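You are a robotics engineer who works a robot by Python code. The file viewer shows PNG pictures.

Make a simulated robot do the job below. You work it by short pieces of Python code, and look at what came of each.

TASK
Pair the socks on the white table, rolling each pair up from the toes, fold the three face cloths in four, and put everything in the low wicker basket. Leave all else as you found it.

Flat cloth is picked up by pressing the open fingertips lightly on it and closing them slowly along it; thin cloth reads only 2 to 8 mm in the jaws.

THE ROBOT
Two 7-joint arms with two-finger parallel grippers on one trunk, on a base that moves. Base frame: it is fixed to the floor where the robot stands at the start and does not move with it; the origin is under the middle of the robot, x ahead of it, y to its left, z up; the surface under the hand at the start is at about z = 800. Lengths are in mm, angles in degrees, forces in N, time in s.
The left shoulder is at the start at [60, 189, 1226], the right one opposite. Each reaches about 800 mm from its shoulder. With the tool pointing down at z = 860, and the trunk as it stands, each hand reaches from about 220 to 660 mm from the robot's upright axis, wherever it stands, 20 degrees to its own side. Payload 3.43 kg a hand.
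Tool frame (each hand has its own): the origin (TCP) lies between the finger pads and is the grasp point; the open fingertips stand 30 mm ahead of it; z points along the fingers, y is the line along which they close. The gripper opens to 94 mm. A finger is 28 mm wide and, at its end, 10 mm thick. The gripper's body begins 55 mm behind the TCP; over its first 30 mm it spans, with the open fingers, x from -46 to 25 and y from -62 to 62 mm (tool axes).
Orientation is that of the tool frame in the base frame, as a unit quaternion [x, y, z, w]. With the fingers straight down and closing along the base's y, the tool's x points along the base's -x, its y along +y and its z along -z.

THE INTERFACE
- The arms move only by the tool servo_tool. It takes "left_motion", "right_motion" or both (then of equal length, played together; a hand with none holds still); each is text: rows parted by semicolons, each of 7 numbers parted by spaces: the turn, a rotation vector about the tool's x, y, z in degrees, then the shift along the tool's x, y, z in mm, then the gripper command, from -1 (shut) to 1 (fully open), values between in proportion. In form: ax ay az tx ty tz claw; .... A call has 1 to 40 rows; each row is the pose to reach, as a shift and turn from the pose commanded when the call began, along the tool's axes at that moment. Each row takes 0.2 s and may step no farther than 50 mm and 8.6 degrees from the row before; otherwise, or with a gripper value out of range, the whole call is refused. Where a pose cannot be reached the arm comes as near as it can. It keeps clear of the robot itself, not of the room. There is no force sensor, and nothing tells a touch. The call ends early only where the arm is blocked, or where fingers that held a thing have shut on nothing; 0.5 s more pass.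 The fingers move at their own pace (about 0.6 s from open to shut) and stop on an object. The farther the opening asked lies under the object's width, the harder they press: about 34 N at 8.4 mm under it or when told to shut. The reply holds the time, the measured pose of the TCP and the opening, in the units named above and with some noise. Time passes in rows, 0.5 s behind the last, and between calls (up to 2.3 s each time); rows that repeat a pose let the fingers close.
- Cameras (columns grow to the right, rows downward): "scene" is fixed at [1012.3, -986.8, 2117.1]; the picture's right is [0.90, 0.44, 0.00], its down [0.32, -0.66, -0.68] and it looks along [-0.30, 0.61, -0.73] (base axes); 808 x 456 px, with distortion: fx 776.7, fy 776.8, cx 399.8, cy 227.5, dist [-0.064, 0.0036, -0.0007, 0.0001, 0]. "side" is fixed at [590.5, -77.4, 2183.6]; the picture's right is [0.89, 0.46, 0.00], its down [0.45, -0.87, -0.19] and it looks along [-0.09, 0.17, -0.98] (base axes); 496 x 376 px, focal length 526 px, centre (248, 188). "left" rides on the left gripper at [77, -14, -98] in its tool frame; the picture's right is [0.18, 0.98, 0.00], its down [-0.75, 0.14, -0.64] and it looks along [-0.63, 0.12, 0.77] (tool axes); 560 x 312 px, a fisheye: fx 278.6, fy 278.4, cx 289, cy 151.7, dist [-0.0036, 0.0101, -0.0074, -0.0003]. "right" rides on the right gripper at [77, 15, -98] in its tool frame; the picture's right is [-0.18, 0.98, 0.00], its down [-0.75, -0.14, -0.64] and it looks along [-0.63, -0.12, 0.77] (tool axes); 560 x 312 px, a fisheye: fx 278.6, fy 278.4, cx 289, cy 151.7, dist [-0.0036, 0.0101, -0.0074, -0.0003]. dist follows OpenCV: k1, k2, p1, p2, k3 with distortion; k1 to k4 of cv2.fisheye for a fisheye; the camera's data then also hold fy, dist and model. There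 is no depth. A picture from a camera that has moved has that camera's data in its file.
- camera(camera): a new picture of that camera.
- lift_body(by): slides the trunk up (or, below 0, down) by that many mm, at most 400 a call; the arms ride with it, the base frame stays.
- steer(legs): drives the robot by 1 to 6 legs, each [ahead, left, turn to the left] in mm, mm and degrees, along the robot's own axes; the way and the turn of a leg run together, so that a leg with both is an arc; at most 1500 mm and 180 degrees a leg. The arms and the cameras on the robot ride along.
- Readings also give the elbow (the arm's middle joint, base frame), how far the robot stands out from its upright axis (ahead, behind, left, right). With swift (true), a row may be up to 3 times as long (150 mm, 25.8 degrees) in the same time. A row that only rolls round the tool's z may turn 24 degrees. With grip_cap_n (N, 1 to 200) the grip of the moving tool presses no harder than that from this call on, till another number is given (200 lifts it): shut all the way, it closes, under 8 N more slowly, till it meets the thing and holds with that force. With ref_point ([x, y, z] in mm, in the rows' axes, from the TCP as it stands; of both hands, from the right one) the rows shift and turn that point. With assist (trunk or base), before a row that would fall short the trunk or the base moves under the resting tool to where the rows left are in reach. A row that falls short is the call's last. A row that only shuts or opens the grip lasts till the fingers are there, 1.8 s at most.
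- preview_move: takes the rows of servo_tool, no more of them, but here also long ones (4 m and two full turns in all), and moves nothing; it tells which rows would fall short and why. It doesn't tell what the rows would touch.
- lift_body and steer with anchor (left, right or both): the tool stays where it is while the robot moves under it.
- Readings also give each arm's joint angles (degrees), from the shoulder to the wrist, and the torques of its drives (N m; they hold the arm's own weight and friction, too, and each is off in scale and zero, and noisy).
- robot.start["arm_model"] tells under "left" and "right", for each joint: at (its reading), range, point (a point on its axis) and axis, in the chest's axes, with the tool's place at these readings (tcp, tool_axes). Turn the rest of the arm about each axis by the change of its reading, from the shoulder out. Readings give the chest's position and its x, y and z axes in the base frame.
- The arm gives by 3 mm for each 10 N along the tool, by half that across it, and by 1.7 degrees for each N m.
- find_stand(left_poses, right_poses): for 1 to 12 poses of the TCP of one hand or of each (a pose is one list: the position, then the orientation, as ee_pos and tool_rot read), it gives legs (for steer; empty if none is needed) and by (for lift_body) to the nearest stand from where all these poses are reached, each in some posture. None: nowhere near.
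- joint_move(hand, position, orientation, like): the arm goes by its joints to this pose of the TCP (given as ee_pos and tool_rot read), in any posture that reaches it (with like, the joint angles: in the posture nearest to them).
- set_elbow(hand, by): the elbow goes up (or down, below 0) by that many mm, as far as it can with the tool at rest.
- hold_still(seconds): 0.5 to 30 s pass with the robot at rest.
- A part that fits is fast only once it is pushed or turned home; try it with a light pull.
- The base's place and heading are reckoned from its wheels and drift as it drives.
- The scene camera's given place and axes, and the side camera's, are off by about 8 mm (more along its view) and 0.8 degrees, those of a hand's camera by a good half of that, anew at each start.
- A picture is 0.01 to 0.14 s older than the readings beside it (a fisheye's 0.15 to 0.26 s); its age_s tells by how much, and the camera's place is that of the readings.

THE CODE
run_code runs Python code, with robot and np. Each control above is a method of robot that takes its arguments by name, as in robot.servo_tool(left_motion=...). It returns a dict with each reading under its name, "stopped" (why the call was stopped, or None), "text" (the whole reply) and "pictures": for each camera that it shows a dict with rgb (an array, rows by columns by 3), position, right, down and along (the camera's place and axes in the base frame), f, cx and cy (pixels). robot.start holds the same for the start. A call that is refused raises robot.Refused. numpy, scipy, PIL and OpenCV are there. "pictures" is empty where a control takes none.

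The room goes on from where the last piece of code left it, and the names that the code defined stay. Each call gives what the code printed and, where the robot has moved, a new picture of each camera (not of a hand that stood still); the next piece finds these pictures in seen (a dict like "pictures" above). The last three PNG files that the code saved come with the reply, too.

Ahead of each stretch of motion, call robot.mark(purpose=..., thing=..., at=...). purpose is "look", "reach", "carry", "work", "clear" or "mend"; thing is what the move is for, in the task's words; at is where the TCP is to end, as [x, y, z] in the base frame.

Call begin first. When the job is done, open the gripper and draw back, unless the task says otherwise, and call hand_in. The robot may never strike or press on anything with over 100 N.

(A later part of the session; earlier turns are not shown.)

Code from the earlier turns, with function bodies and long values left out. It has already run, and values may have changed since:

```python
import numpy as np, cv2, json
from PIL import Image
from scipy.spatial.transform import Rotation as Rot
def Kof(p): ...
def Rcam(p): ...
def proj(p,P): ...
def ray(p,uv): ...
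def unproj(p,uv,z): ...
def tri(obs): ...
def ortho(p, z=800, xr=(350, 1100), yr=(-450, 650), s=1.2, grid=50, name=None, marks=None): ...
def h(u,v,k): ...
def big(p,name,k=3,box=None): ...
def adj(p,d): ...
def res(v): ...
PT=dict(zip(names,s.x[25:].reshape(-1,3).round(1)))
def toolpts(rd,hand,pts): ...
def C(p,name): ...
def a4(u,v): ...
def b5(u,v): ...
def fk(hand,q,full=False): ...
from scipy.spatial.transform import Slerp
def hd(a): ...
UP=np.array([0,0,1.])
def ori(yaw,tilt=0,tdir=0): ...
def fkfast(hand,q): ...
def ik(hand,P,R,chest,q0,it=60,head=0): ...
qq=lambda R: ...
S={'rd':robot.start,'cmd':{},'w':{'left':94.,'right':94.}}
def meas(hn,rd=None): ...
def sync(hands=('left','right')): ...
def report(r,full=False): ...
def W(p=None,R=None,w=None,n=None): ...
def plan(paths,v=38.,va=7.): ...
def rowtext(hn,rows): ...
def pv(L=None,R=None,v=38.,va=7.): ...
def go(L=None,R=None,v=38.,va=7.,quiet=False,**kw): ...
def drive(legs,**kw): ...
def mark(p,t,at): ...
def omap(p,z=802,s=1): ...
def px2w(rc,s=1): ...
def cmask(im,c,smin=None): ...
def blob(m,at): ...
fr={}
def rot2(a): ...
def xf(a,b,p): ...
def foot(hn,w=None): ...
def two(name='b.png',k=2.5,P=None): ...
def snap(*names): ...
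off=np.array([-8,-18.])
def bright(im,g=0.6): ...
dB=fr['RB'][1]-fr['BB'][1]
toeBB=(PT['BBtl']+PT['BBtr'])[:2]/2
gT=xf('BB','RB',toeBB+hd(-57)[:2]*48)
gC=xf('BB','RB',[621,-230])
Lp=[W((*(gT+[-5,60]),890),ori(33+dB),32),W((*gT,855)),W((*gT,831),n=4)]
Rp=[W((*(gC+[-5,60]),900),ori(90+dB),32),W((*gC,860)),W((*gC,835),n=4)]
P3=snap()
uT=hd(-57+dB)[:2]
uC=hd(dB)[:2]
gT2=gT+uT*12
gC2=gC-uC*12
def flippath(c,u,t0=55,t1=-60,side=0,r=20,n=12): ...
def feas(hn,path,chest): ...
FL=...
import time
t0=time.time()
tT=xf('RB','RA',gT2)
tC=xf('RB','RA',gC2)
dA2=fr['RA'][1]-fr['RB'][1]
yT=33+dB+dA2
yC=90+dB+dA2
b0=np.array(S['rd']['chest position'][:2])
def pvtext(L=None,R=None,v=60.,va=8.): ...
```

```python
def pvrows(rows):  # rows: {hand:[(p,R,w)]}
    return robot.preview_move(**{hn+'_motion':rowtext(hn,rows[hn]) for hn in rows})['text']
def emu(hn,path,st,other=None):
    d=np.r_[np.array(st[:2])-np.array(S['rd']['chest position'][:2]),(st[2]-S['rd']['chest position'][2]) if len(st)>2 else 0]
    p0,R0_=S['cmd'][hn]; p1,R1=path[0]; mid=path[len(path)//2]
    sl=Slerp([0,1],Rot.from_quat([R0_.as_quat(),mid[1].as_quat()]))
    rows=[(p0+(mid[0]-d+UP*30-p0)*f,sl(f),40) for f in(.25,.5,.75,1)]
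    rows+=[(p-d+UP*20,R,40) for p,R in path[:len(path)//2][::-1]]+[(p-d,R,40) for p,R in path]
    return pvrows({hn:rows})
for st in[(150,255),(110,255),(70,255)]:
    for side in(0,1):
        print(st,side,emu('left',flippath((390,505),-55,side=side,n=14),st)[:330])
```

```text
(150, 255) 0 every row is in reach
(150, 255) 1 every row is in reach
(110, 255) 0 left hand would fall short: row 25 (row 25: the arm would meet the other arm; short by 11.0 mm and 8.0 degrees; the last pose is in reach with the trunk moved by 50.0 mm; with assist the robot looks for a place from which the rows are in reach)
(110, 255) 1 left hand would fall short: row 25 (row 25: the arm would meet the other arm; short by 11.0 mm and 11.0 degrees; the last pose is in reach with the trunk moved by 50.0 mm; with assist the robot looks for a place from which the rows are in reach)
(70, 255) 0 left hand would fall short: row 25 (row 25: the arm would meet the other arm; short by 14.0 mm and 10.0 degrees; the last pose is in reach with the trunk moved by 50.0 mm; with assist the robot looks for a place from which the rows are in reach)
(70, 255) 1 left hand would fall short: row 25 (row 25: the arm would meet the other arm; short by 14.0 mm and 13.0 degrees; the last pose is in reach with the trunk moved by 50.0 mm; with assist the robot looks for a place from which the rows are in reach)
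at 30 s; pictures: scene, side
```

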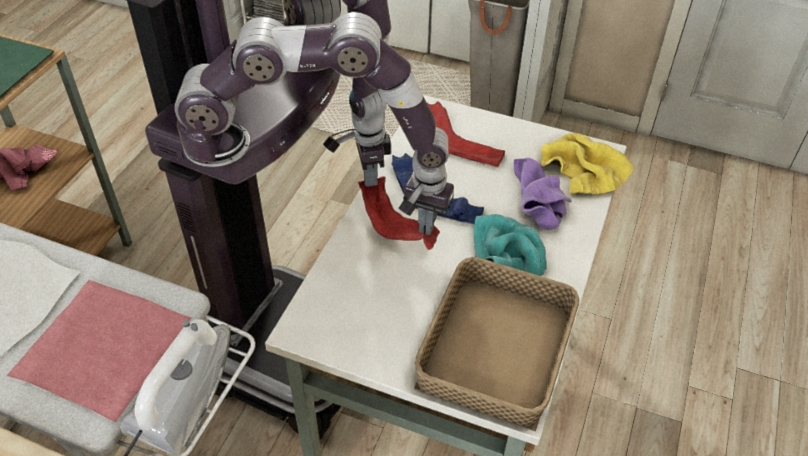

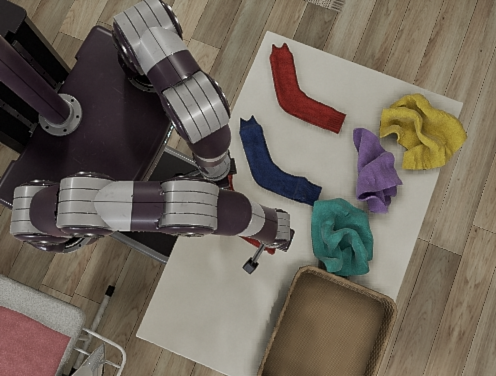

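```python
mark('carry','red sock',[*tC,840])
drive([[19,185,0]])
Lp=[W((*(tT+[2,-80]),910),ori(yT)),W((*(tT+off*.8),880))]; Rp=[W((*(tC+[2,-80]),914),ori(yC)),W((*(tC+off*.8),884))]
print(pvtext(L=Lp,R=Rp))
go(L=Lp,R=Rp,v=32); P3=snap(); two(P=P3); sync()
mk=foot('left')+foot('right')
a=ortho(P3['left'],z=802,xr=(300,650),yr=(340,620),s=2.4,marks=mk); b=ortho(P3['right'],z=806,xr=(300,650),yr=(340,620),s=2.4,marks=mk)
for im in(a,b):
    for n in('RAtl','RAtr','RAcl','RAcr','nl'): cv2.circle(im,(int((620-PT[n][1])*2.4),int((650-PT[n][0])*2.4)),4,(0,255,0),1)
Image.fromarray(bright(np.hstack([a,b]))).save('a.png')
```

```text
t 32.0 stopped: None base [147.0, 254.7, -0.3] chest z 1227.9
  left [411.2 323.7 914.5] dev [0. 0. 0.] 0.0 w 3.2 q [-32, 26, 45, 116, 1, -6, 68] tq [-1.85, -10.62, -5.41, -0.47]
  right [591.4 245.5 918.6] dev [0. 0. 0.] 0.0 w 3.5 q [-25, 46, 25, 84, 0, 25, -70] tq [0.52, -14.16, -7.94, -3.18]
(5 rows) every row is in reach
t 34.0 stopped: None base [147.0, 254.6, -0.3] chest z 1228.0
  left [374.  502.1 880.5] dev [-0.9 -1.2  0.5] 0.4 w 3.2 q [19, 29, 55, 118, 0, -21, 16] tq [-0.89, -8.86, -3.93, 1.27]
  right [550.4 413.7 884. ] dev [-0.3 -1.2  0. ] 0.2 w 3.5 q [-45, 62, 18, 65, 0, 34, -47] tq [0.06, -15.9, -8.65, -4.18]
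at 34 s; pictures: scene, right, left, side, b.png, a.png
```

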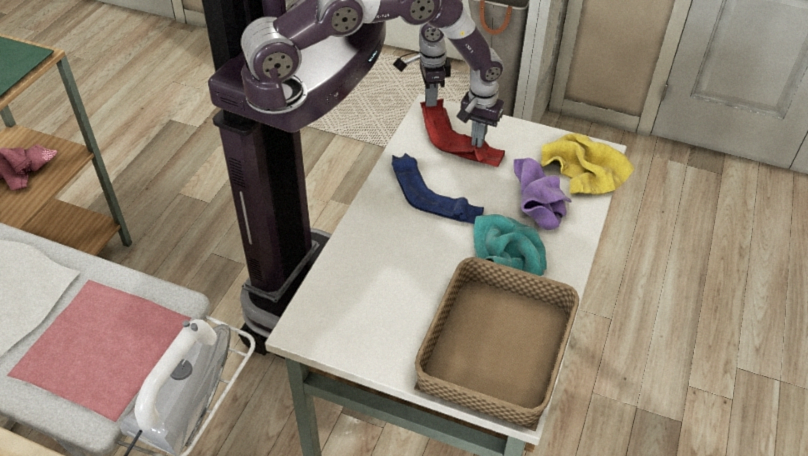

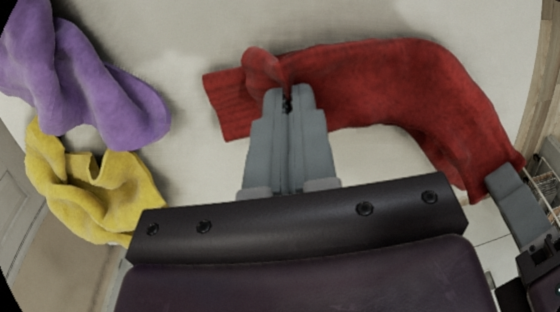

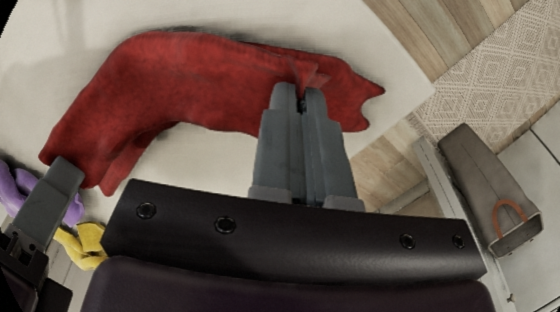

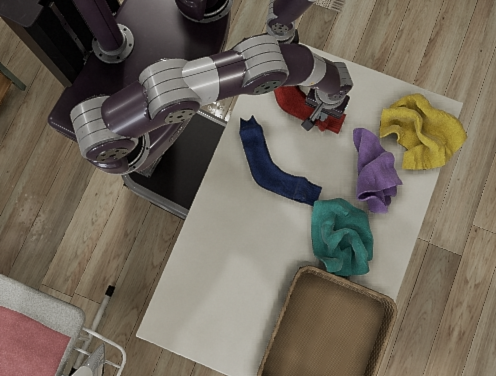

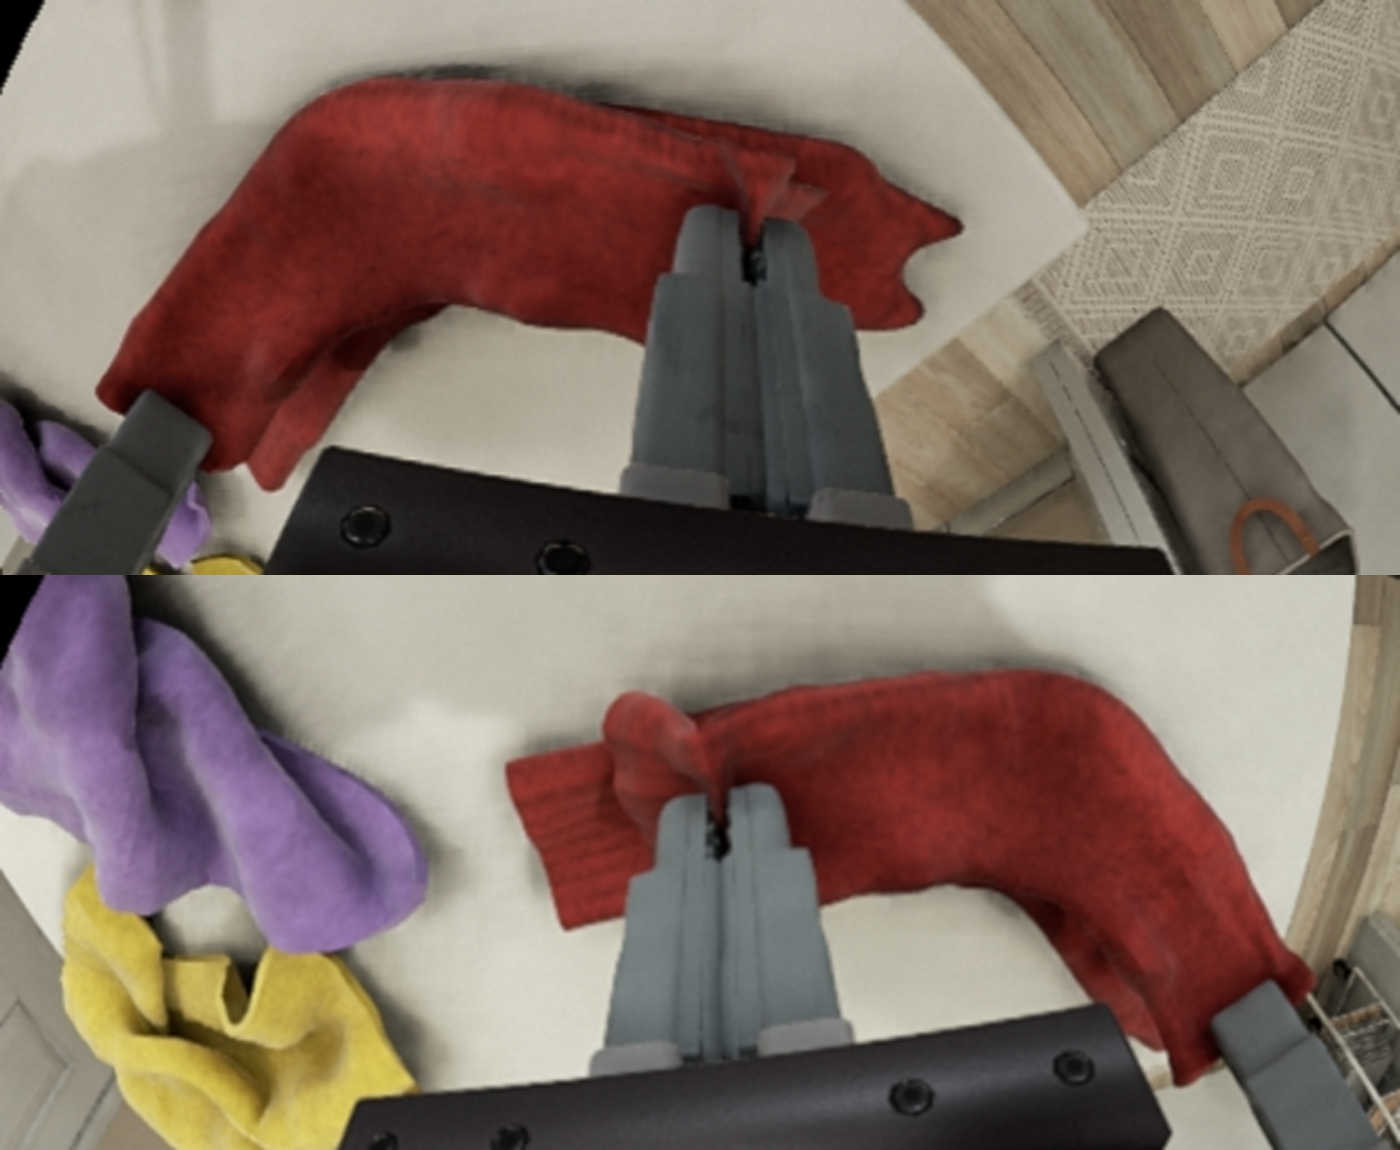

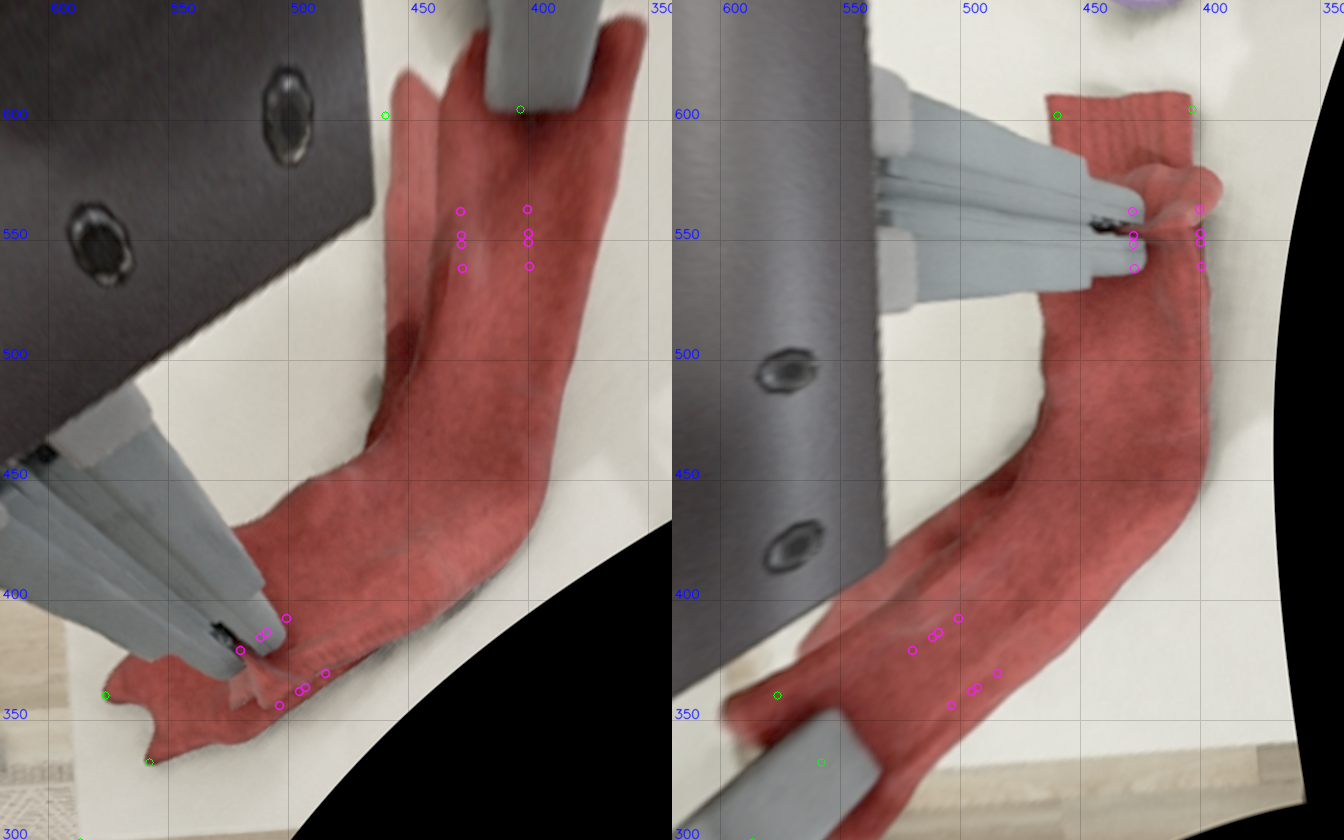

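```python
uT=hd(yT-90)[:2]; uC=hd(yC-90)[:2]
mark('carry','red sock',[*tC,836])
go(L=[W((*tT,842),n=3),W((*tT,831.5),n=2),W(n=1)],R=[W((*tC,846),n=3),W((*tC,836.5),n=2),W(n=1)])
mark('clear','red sock',[*tC,890])
go(L=[W((*(tT-uT*16),831),w=38,n=5),W(n=1),W((*(tT-uT*22),880),n=3)],R=[W((*(tC+uC*16),836),w=38,n=5),W(n=1),W((*(tC+uC*14),890),n=3)])
P3=snap(); two(P=P3)
```

```text
t 35.5 stopped: None base [147.0, 254.6, -0.3] chest z 1228.2
  left [381.2 518.2 833.3] dev [-0.1  0.5  1.8] 0.2 w 3.2 q [23, 39, 56, 107, 0, -22, 13] tq [-1.41, -8.67, -4.04, 0.39]
  right [557.3 430.  839.4] dev [0.2 0.7 2.9] 0.1 w 3.5 q [-46, 74, 15, 55, 0, 36, -46] tq [0.84, -14.19, -6.26, -2.34]
t 37.7 stopped: None base [147.0, 254.7, -0.3] chest z 1227.8
  left [368.9 537.1 879.6] dev [ 0.1  1.3 -0.4] 0.5 w 38.0 q [30, 29, 54, 116, 0, -19, 6] tq [-1.83, -8.89, -4.35, 0.76]
  right [570.4 430.8 890.3] dev [-0.6  1.1  0.3] 0.4 w 38.0 q [-45, 67, 14, 58, 0, 41, -47] tq [0.68, -16.48, -9.24, -4.23]
at 38 s; pictures: scene, right, left, side, b.png
```

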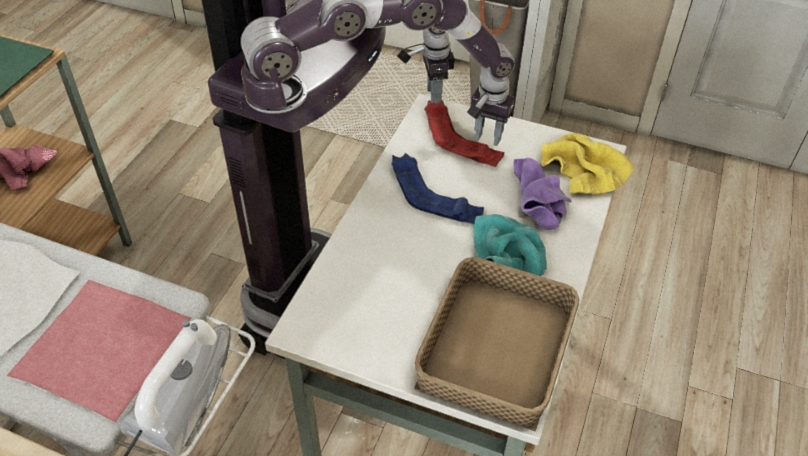

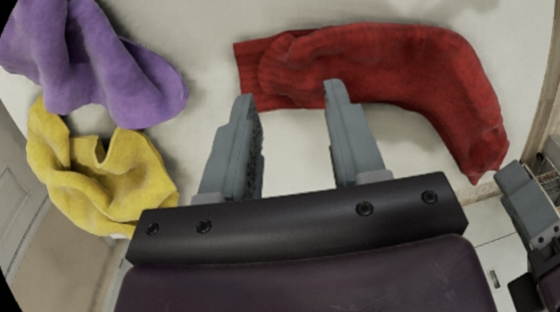

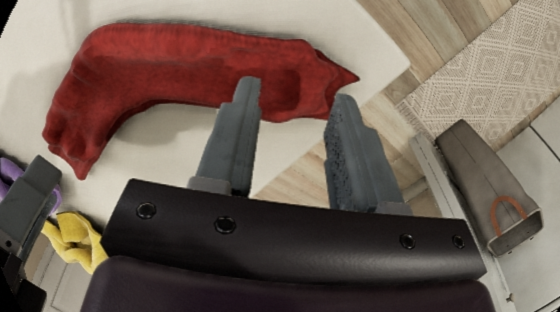

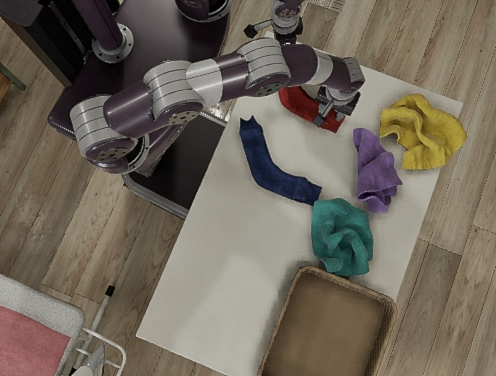

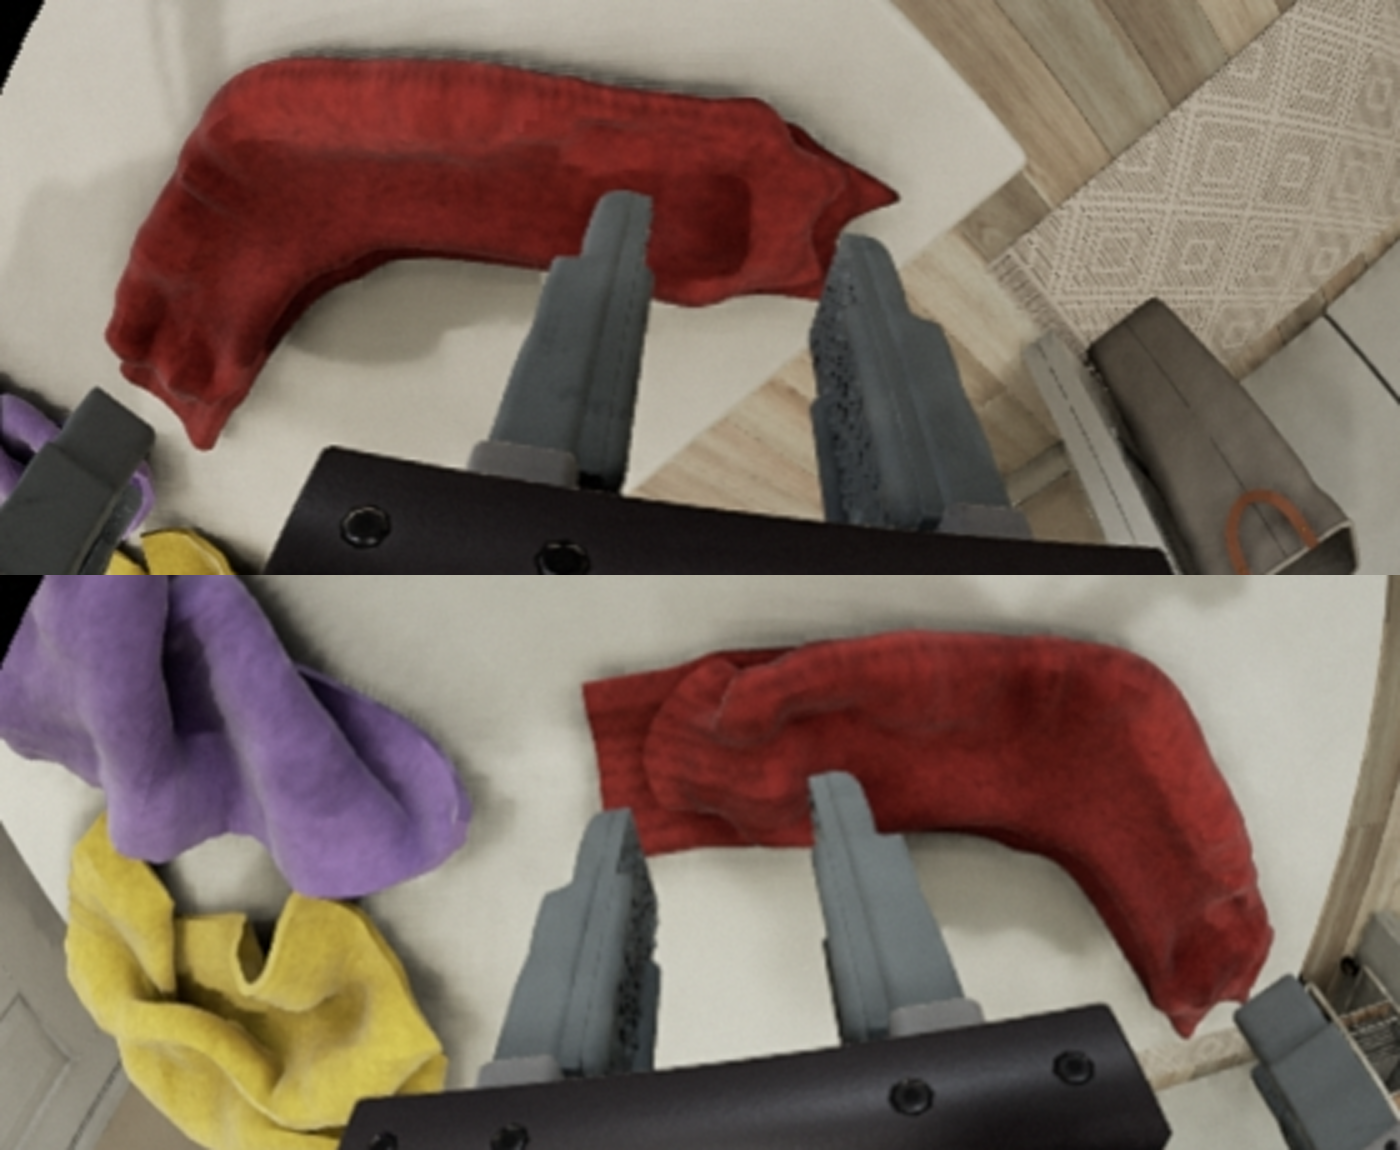

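```python
TZ={'left':798.3,'right':803.3}
def fing(hn,which,xy,h,u,t,w,side=0,n=None,wcmd=None):
    """pose from the inner tip edge of the rear/front finger (or 'mid'), h above the table; t>0: fingers point along u"""
    R=ori(u+90+180*side,t,u); sg={'rear':1,'front':-1,'mid':0}[which]*(1 if side==0 else -1)
    tip=np.array([xy[0],xy[1],TZ[hn]+h]); return W(tip-R.apply([0,sg*w/2,30]),R,w if wcmd is None else wcmd,n)
toeR=(PT['RAtl']+PT['RAtr'])[:2]/2; uR=-55.
sR=lambda s,l=0: toeR+hd(uR)[:2]*s+hd(uR+90)[:2]*l
sync()
Lp=[fing('left','front',sR(52),25,uR,5,56,n=3),fing('left','front',sR(52),4,uR,5,56,n=4)]
Rp=[W((560,270,930),ori(75),50),W((520,110,950),ori(60))]
print(pvtext(L=Lp,R=Rp))
mark('reach','red socks',Lp[-1]['p'])
go(L=Lp,R=Rp); P3=snap(); two(P=P3)
```

```text
(8 rows) every row is in reach
t 40.4 stopped: None base [147.0, 254.6, -0.3] chest z 1228.0
  left [359.  548.8 832.5] dev [ 0.5 -0.6  2.8] 0.8 w 56.0 q [40, 40, 56, 107, -11, -23, 6] tq [-2.08, -6.39, -1.77, 0.02]
  right [520.6 108.5 948.1] dev [ 0.6 -1.5 -1.9] 0.4 w 50.2 q [-7, 27, 36, 106, 2, 12, -55] tq [-0.3, -10.73, -7.13, -1.98]
at 41 s; pictures: scene, right, left, side, b.png
```

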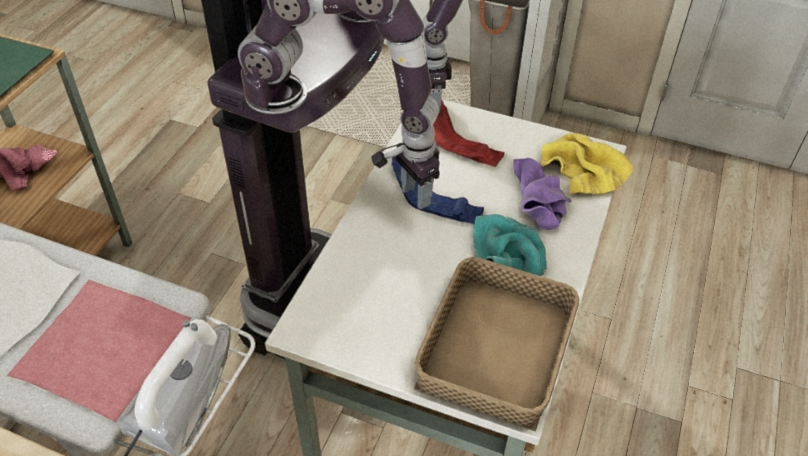

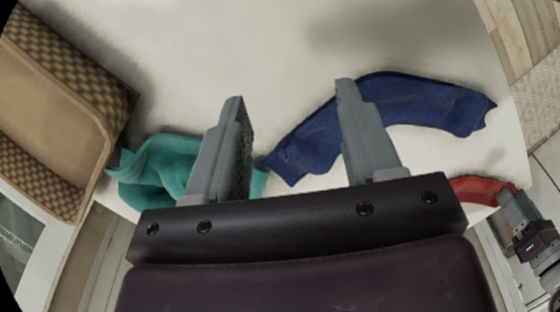

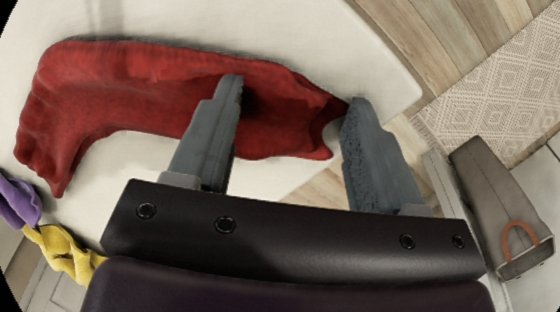

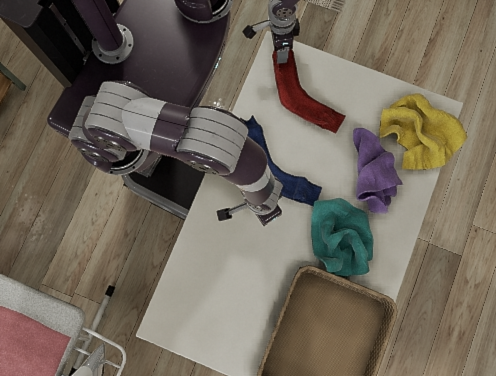

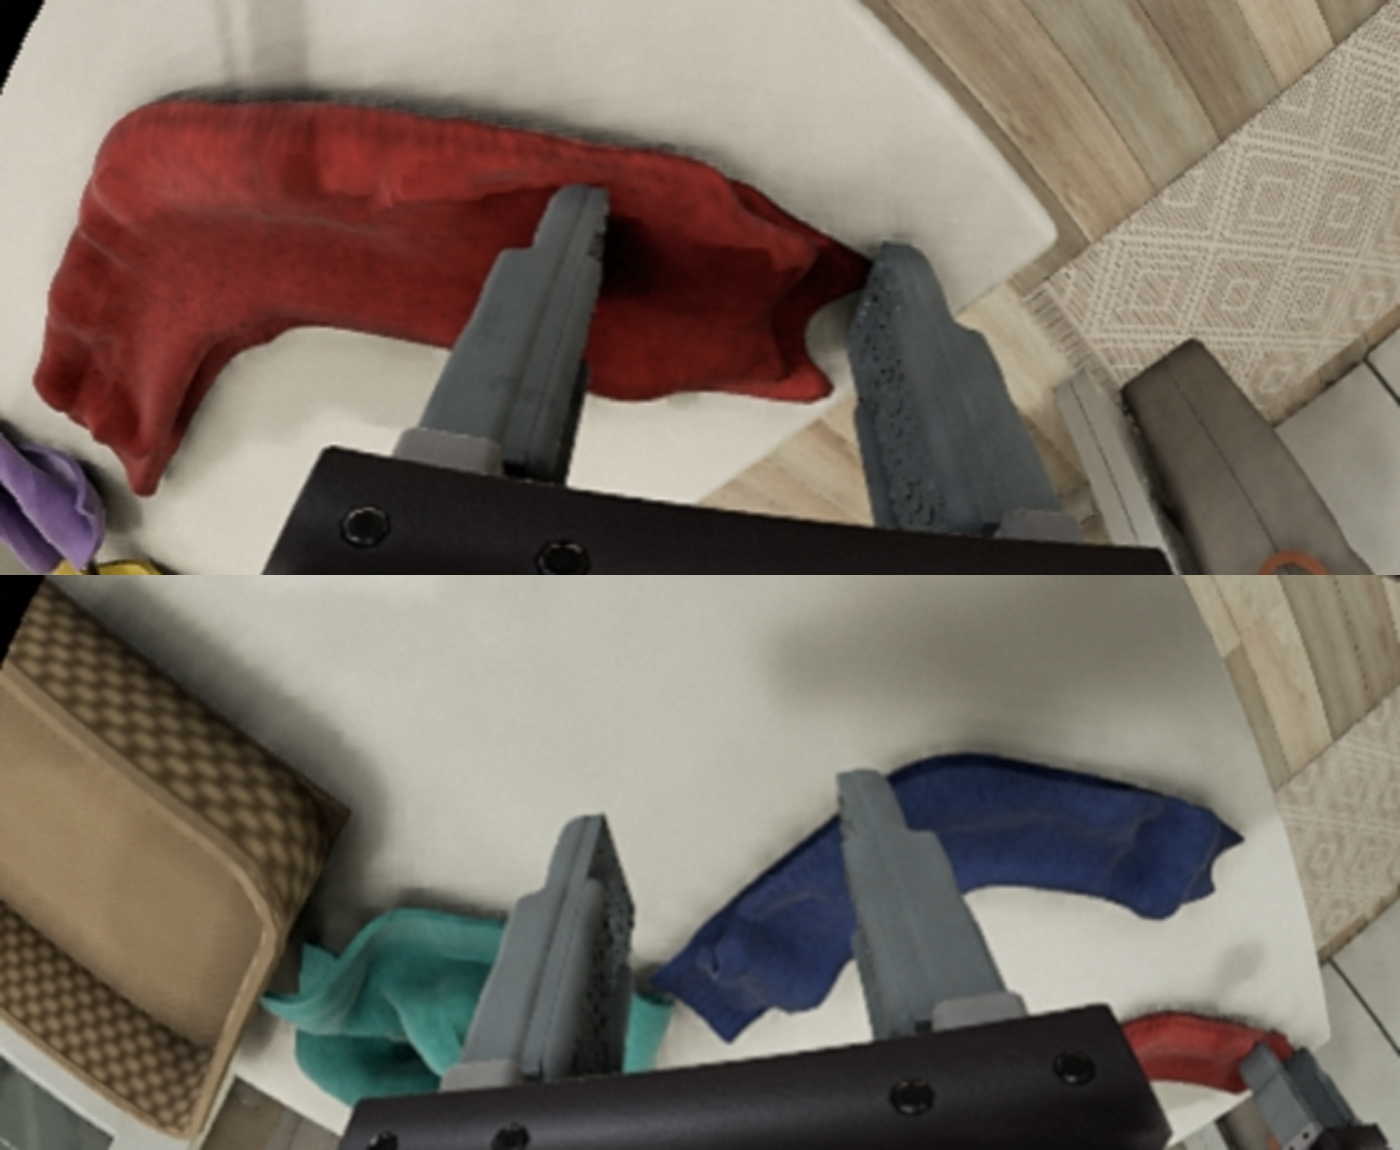

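```python
Lp=[fing('left','front',sR(52),5.5,uR,7,34,n=4)]+[fing('left','front',sR(52),5.5+6*np.sin(np.radians(max(0,-t))),uR,t,34 if t>-30 else 31,n=2) for t in(-6,-19,-32,-45,-58)]
print(pvtext(L=Lp))
mark('work','red socks',Lp[-1]['p'])
go(L=Lp); P3=snap(); two(P=P3)
```

```text
(14 rows) every row is in reach
t 46.7 stopped: None base [147.0, 254.7, -0.3] chest z 1227.9
  left [386.2 507.9 840. ] dev [ 0.3 -2.4  2.1] 0.6 w 31.0 q [-16, 83, 4, 106, 135, -48, -78] tq [-1.13, -11.61, -3.64, 0.39]
  right [520.5 108.2 948.3] dev [ 0.5 -1.8 -1.7] 0.5 w 50.2 q [-7, 26, 36, 106, 2, 11, -54] tq [0.7, -10.69, -6.41, -1.95]
at 47 s; pictures: scene, left, side, b.png
```

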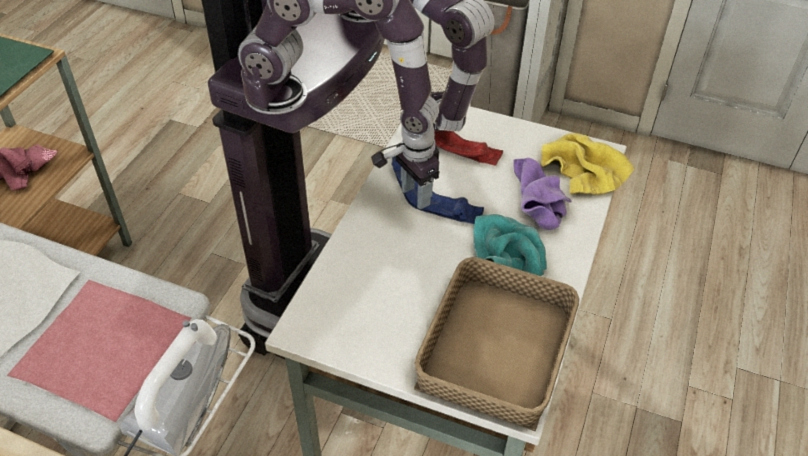

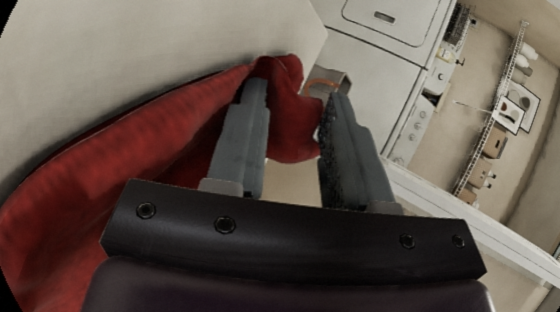

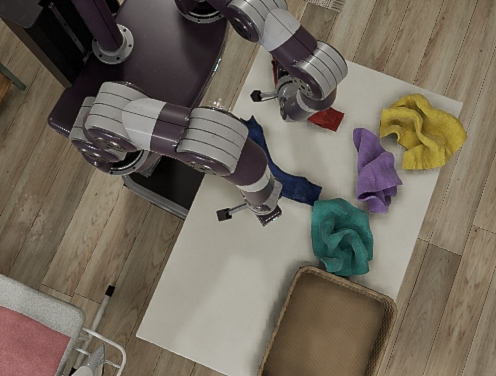

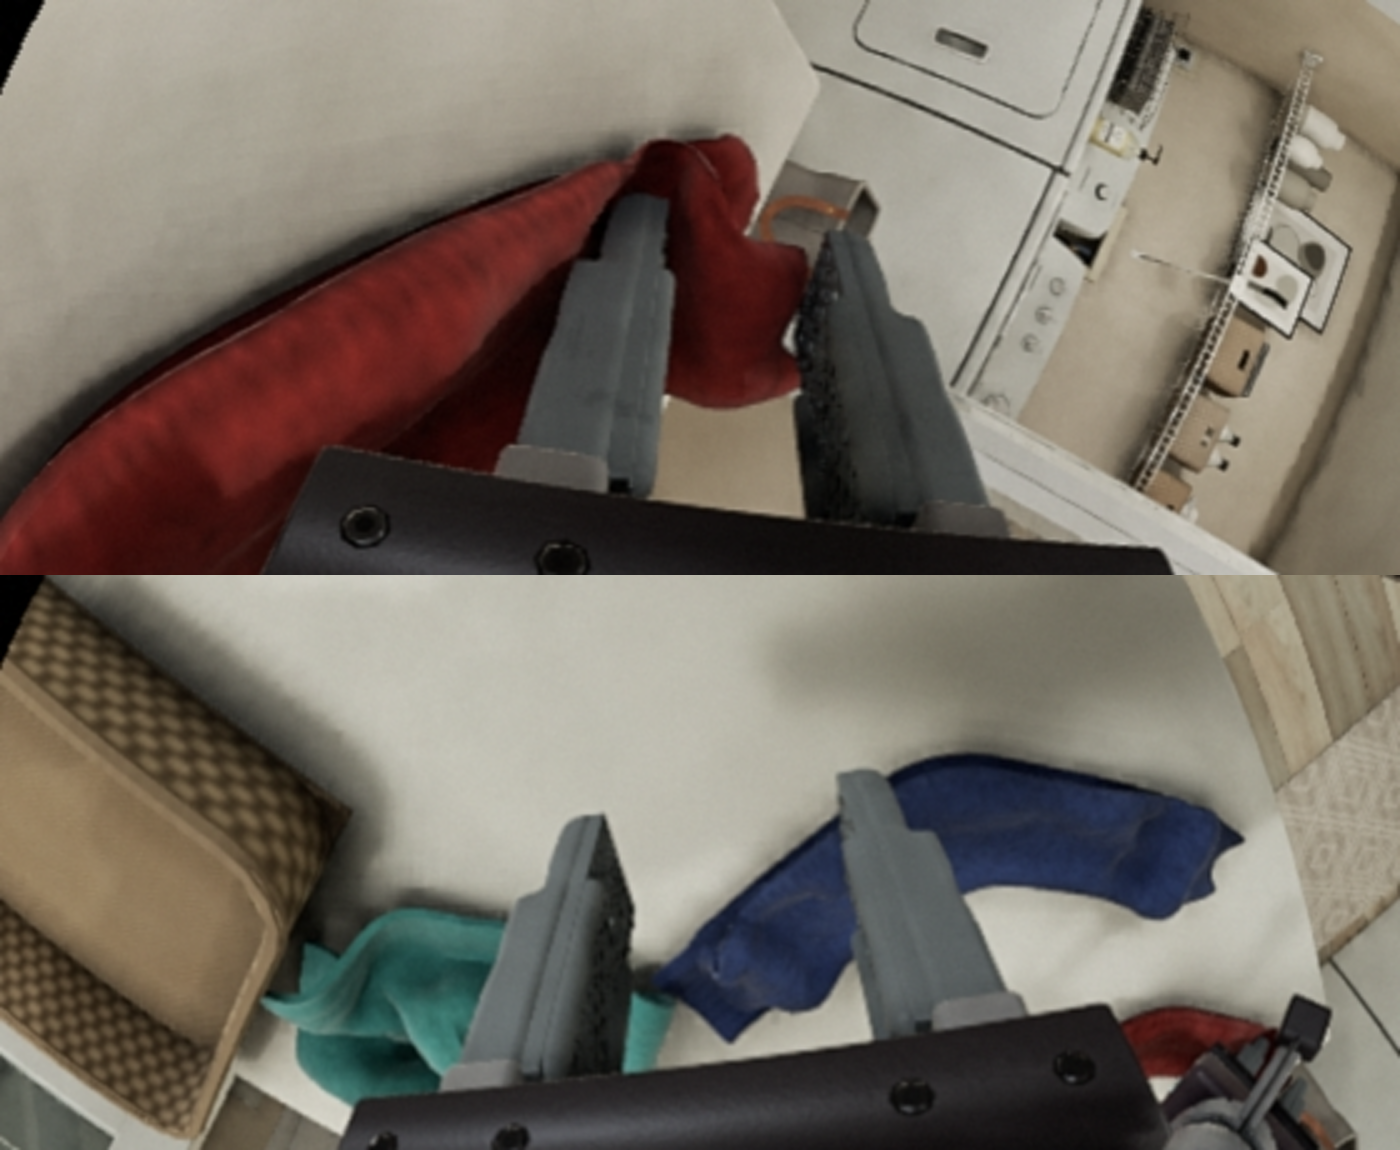

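```python
def zoom(p,box,k=6,g=.6):
    return bright(cv2.resize(p['rgb'][box[1]:box[3],box[0]:box[2]],None,fx=k,fy=k,interpolation=cv2.INTER_CUBIC),g)
def avg(name,n=4):
    ps=[robot.camera(camera=name)['pictures'][name] for i in range(n)]; p=dict(ps[-1]); p['rgb']=np.mean([q['rgb'] for q in ps],0).round().astype(np.uint8); return p
def save(n,*ims,ax=1):
    m=max(i.shape[1-ax] for i in ims)
    ims=[np.pad(i,((0,m-i.shape[0]),(0,0),(0,0)) if ax==1 else ((0,0),(0,m-i.shape[1]),(0,0))) for i in ims]
    Image.fromarray(np.concatenate(ims,ax)).save(n)
save('a.png',zoom(avg('left'),(210,30,370,190),6),zoom(avg('right'),(440,150,560,240),6))
save('b.png',zoom(avg('side'),(240,20,360,140),6),zoom(avg('scene'),(400,80,520,180),6))
```

```text
at 47 s; pictures: a.png, b.png
```

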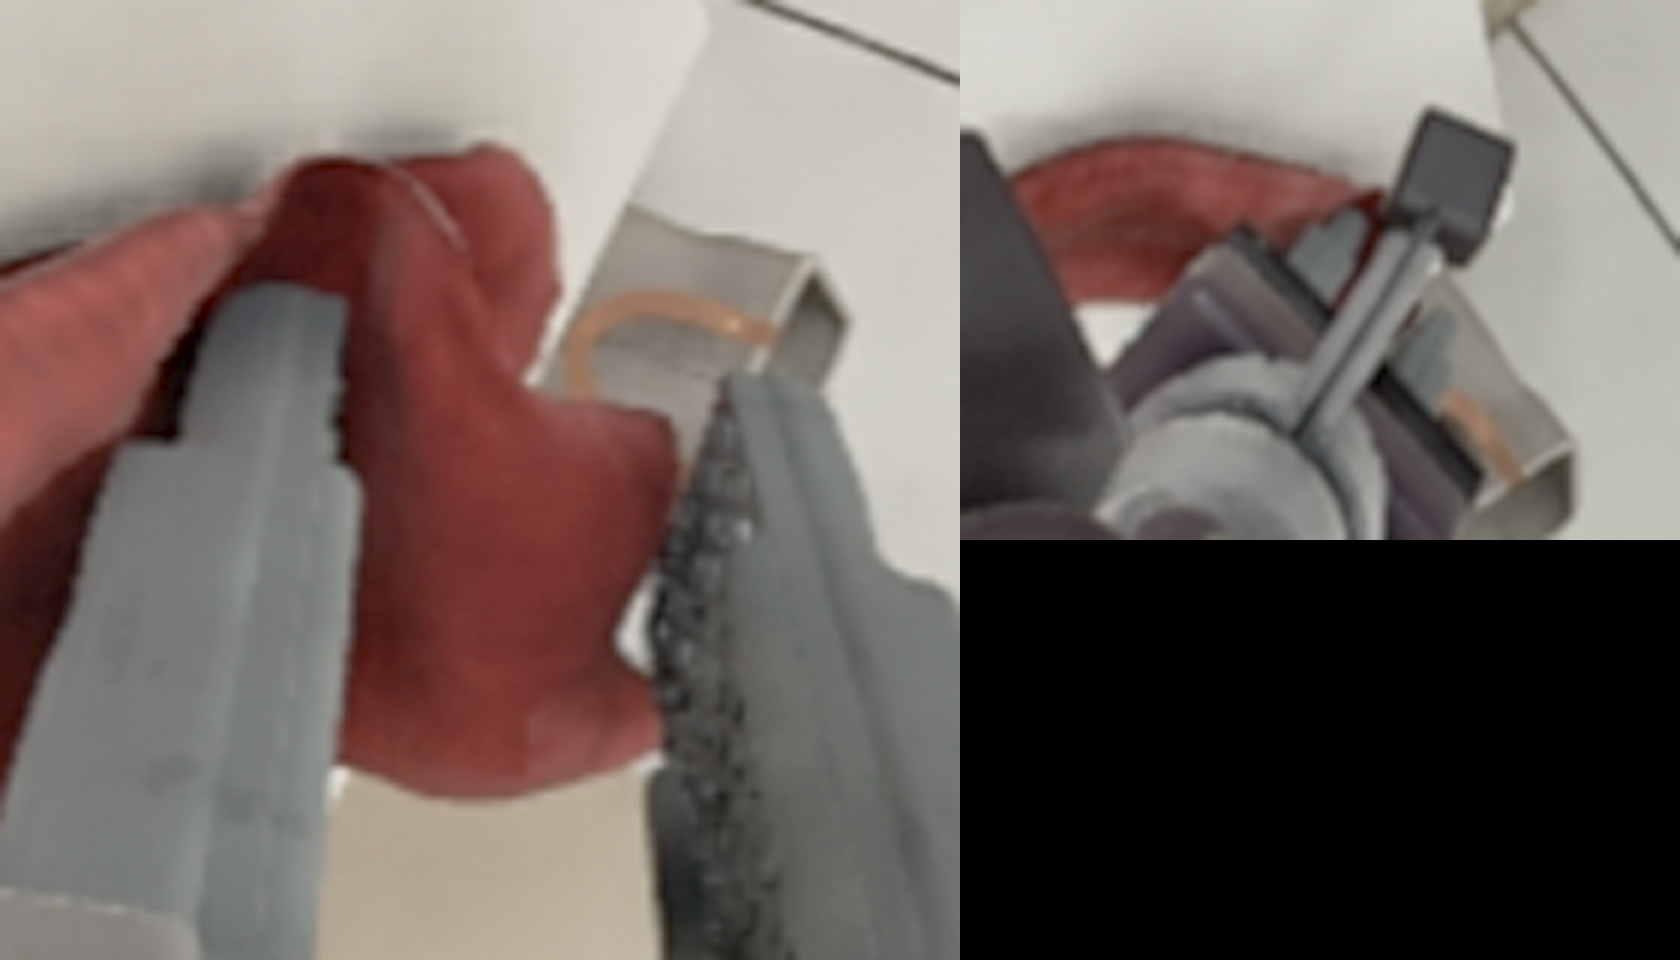

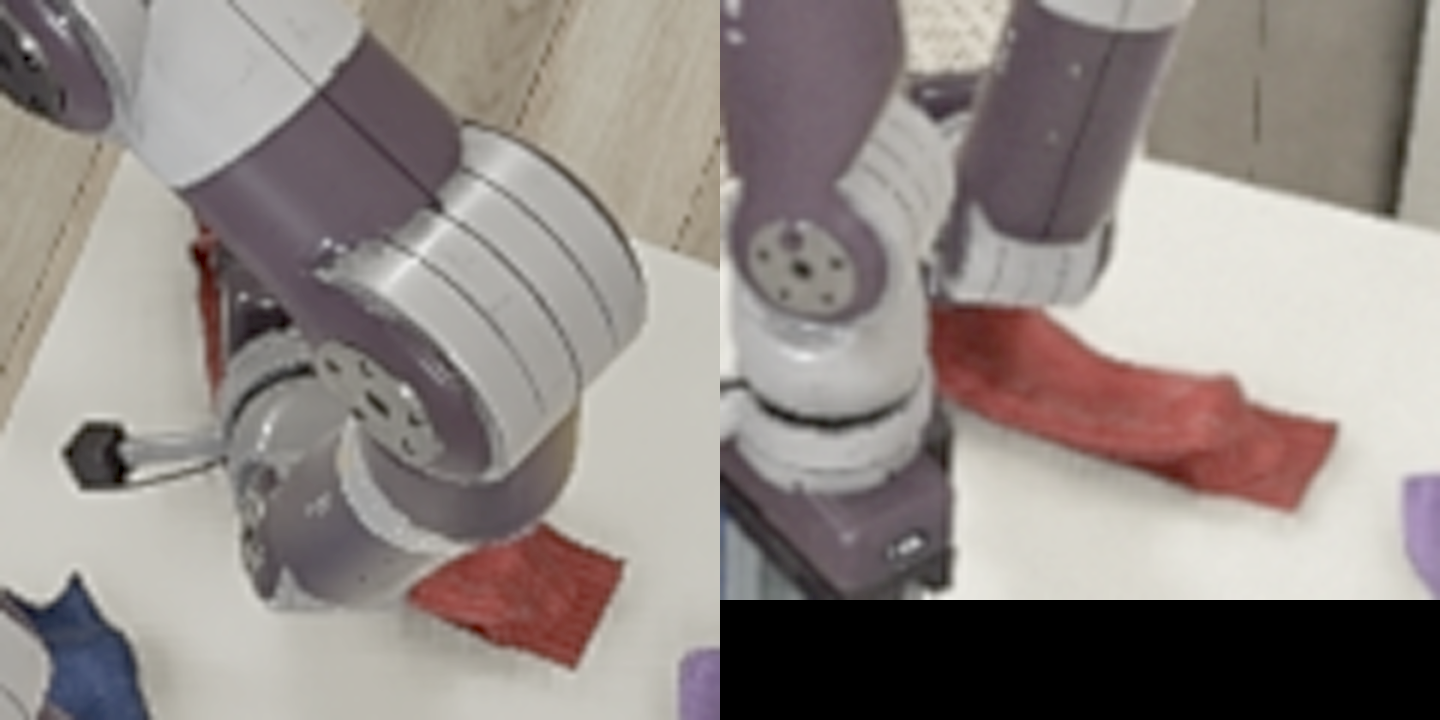

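```python
def vplane(p,hn,o,u,l,sr=(-20,130),hr=(-15,85),k=5):
    Sx=sr[0]+(np.arange(int((sr[1]-sr[0])*k))+.5)/k; Hh=hr[1]-(np.arange(int((hr[1]-hr[0])*k))+.5)/k
    HH,SS=np.meshgrid(Hh,Sx,indexing='ij')
    P=np.array([o[0],o[1],TZ[hn]])+SS.reshape(-1,1)*hd(u)+l*hd(u+90)+HH.reshape(-1,1)*UP
    uv=proj(p,P).astype(np.float32); im=bright(cv2.remap(p['rgb'],uv[:,0].reshape(HH.shape),uv[:,1].reshape(HH.shape),cv2.INTER_CUBIC),.55)
    ov=im.copy()
    for s_ in range(int(np.ceil(sr[0]/10)*10),sr[1],10): cv2.line(ov,(int((s_-sr[0])*k),0),(int((s_-sr[0])*k),im.shape[0]),(0,0,0),1)
    for h_ in range(int(np.ceil(hr[0]/10)*10),hr[1],10): cv2.line(ov,(0,int((hr[1]-h_)*k)),(im.shape[1],int((hr[1]-h_)*k)),(0,0,0) if h_ else (0,255,0),1 if h_ else 2)
    im=cv2.addWeighted(ov,.3,im,.7,0)
    for s_ in range(int(np.ceil(sr[0]/20)*20),sr[1],20): cv2.putText(im,str(s_),(int((s_-sr[0])*k)+2,im.shape[0]-4),0,.45,(0,0,255),1,cv2.LINE_AA)
    for h_ in range(0,hr[1],20): cv2.putText(im,str(h_),(2,int((hr[1]-h_)*k)-2),0,.45,(0,0,255),1,cv2.LINE_AA)
    cv2.putText(im,'l=%d'%l,(60,16),0,.55,(255,0,255),1,cv2.LINE_AA)
    return im
pl=avg('left')
save('a.png',vplane(pl,'left',toeR,uR,-15),vplane(pl,'left',toeR,uR,-28))
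```

```text
at 47 s; pictures: a.png
```

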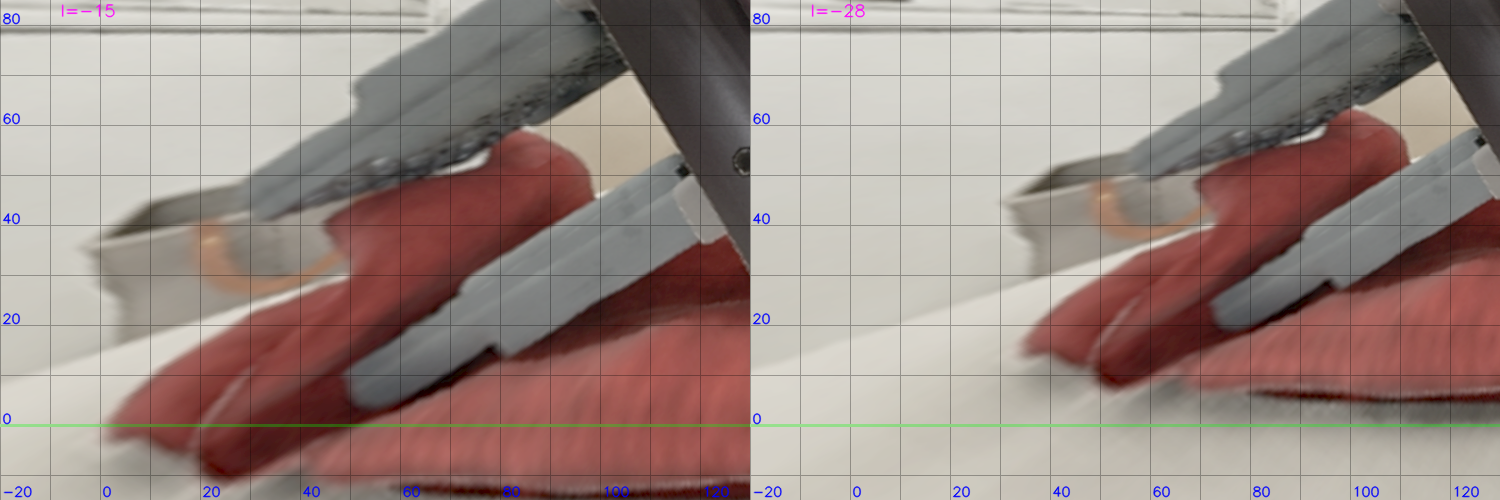

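```python
def hf(t,base=5.5): return base+6*np.sin(np.radians(max(0,-t)))
Lp=[fing('left','front',sR(52),hf(t)+1,uR,t,w,n=2) for t,w in((-45,40),(-32,48),(-19,52),(-6,52))]+[fing('left','front',sR(52),5.5,uR,8,52,n=2)]
print(pvtext(L=Lp))
mark('mend','red socks',Lp[-1]['p'])
go(L=Lp); pl=avg('left',2)
save('a.png',zoom(pl,(170,10,410,200),4),vplane(pl,'left',toeR,uR,-18,sr=(-20,110)))
```

```text
(10 rows) every row is in reach
t 49.3 stopped: None base [147.0, 254.6, -0.3] chest z 1227.9
  left [359.2 548.3 833.6] dev [ 0.3 -0.6  3.7] 0.7 w 51.9 q [43, 42, 52, 110, -18, -25, 9] tq [-2.16, -7.74, -2.17, 0.6]
  right [520.6 108.6 948.2] dev [ 0.6 -1.4 -1.8] 0.5 w 50.2 q [-7, 27, 36, 106, 2, 12, -55] tq [0.59, -11.18, -6.47, -1.72]
at 49 s; pictures: scene, left, side, a.png
```

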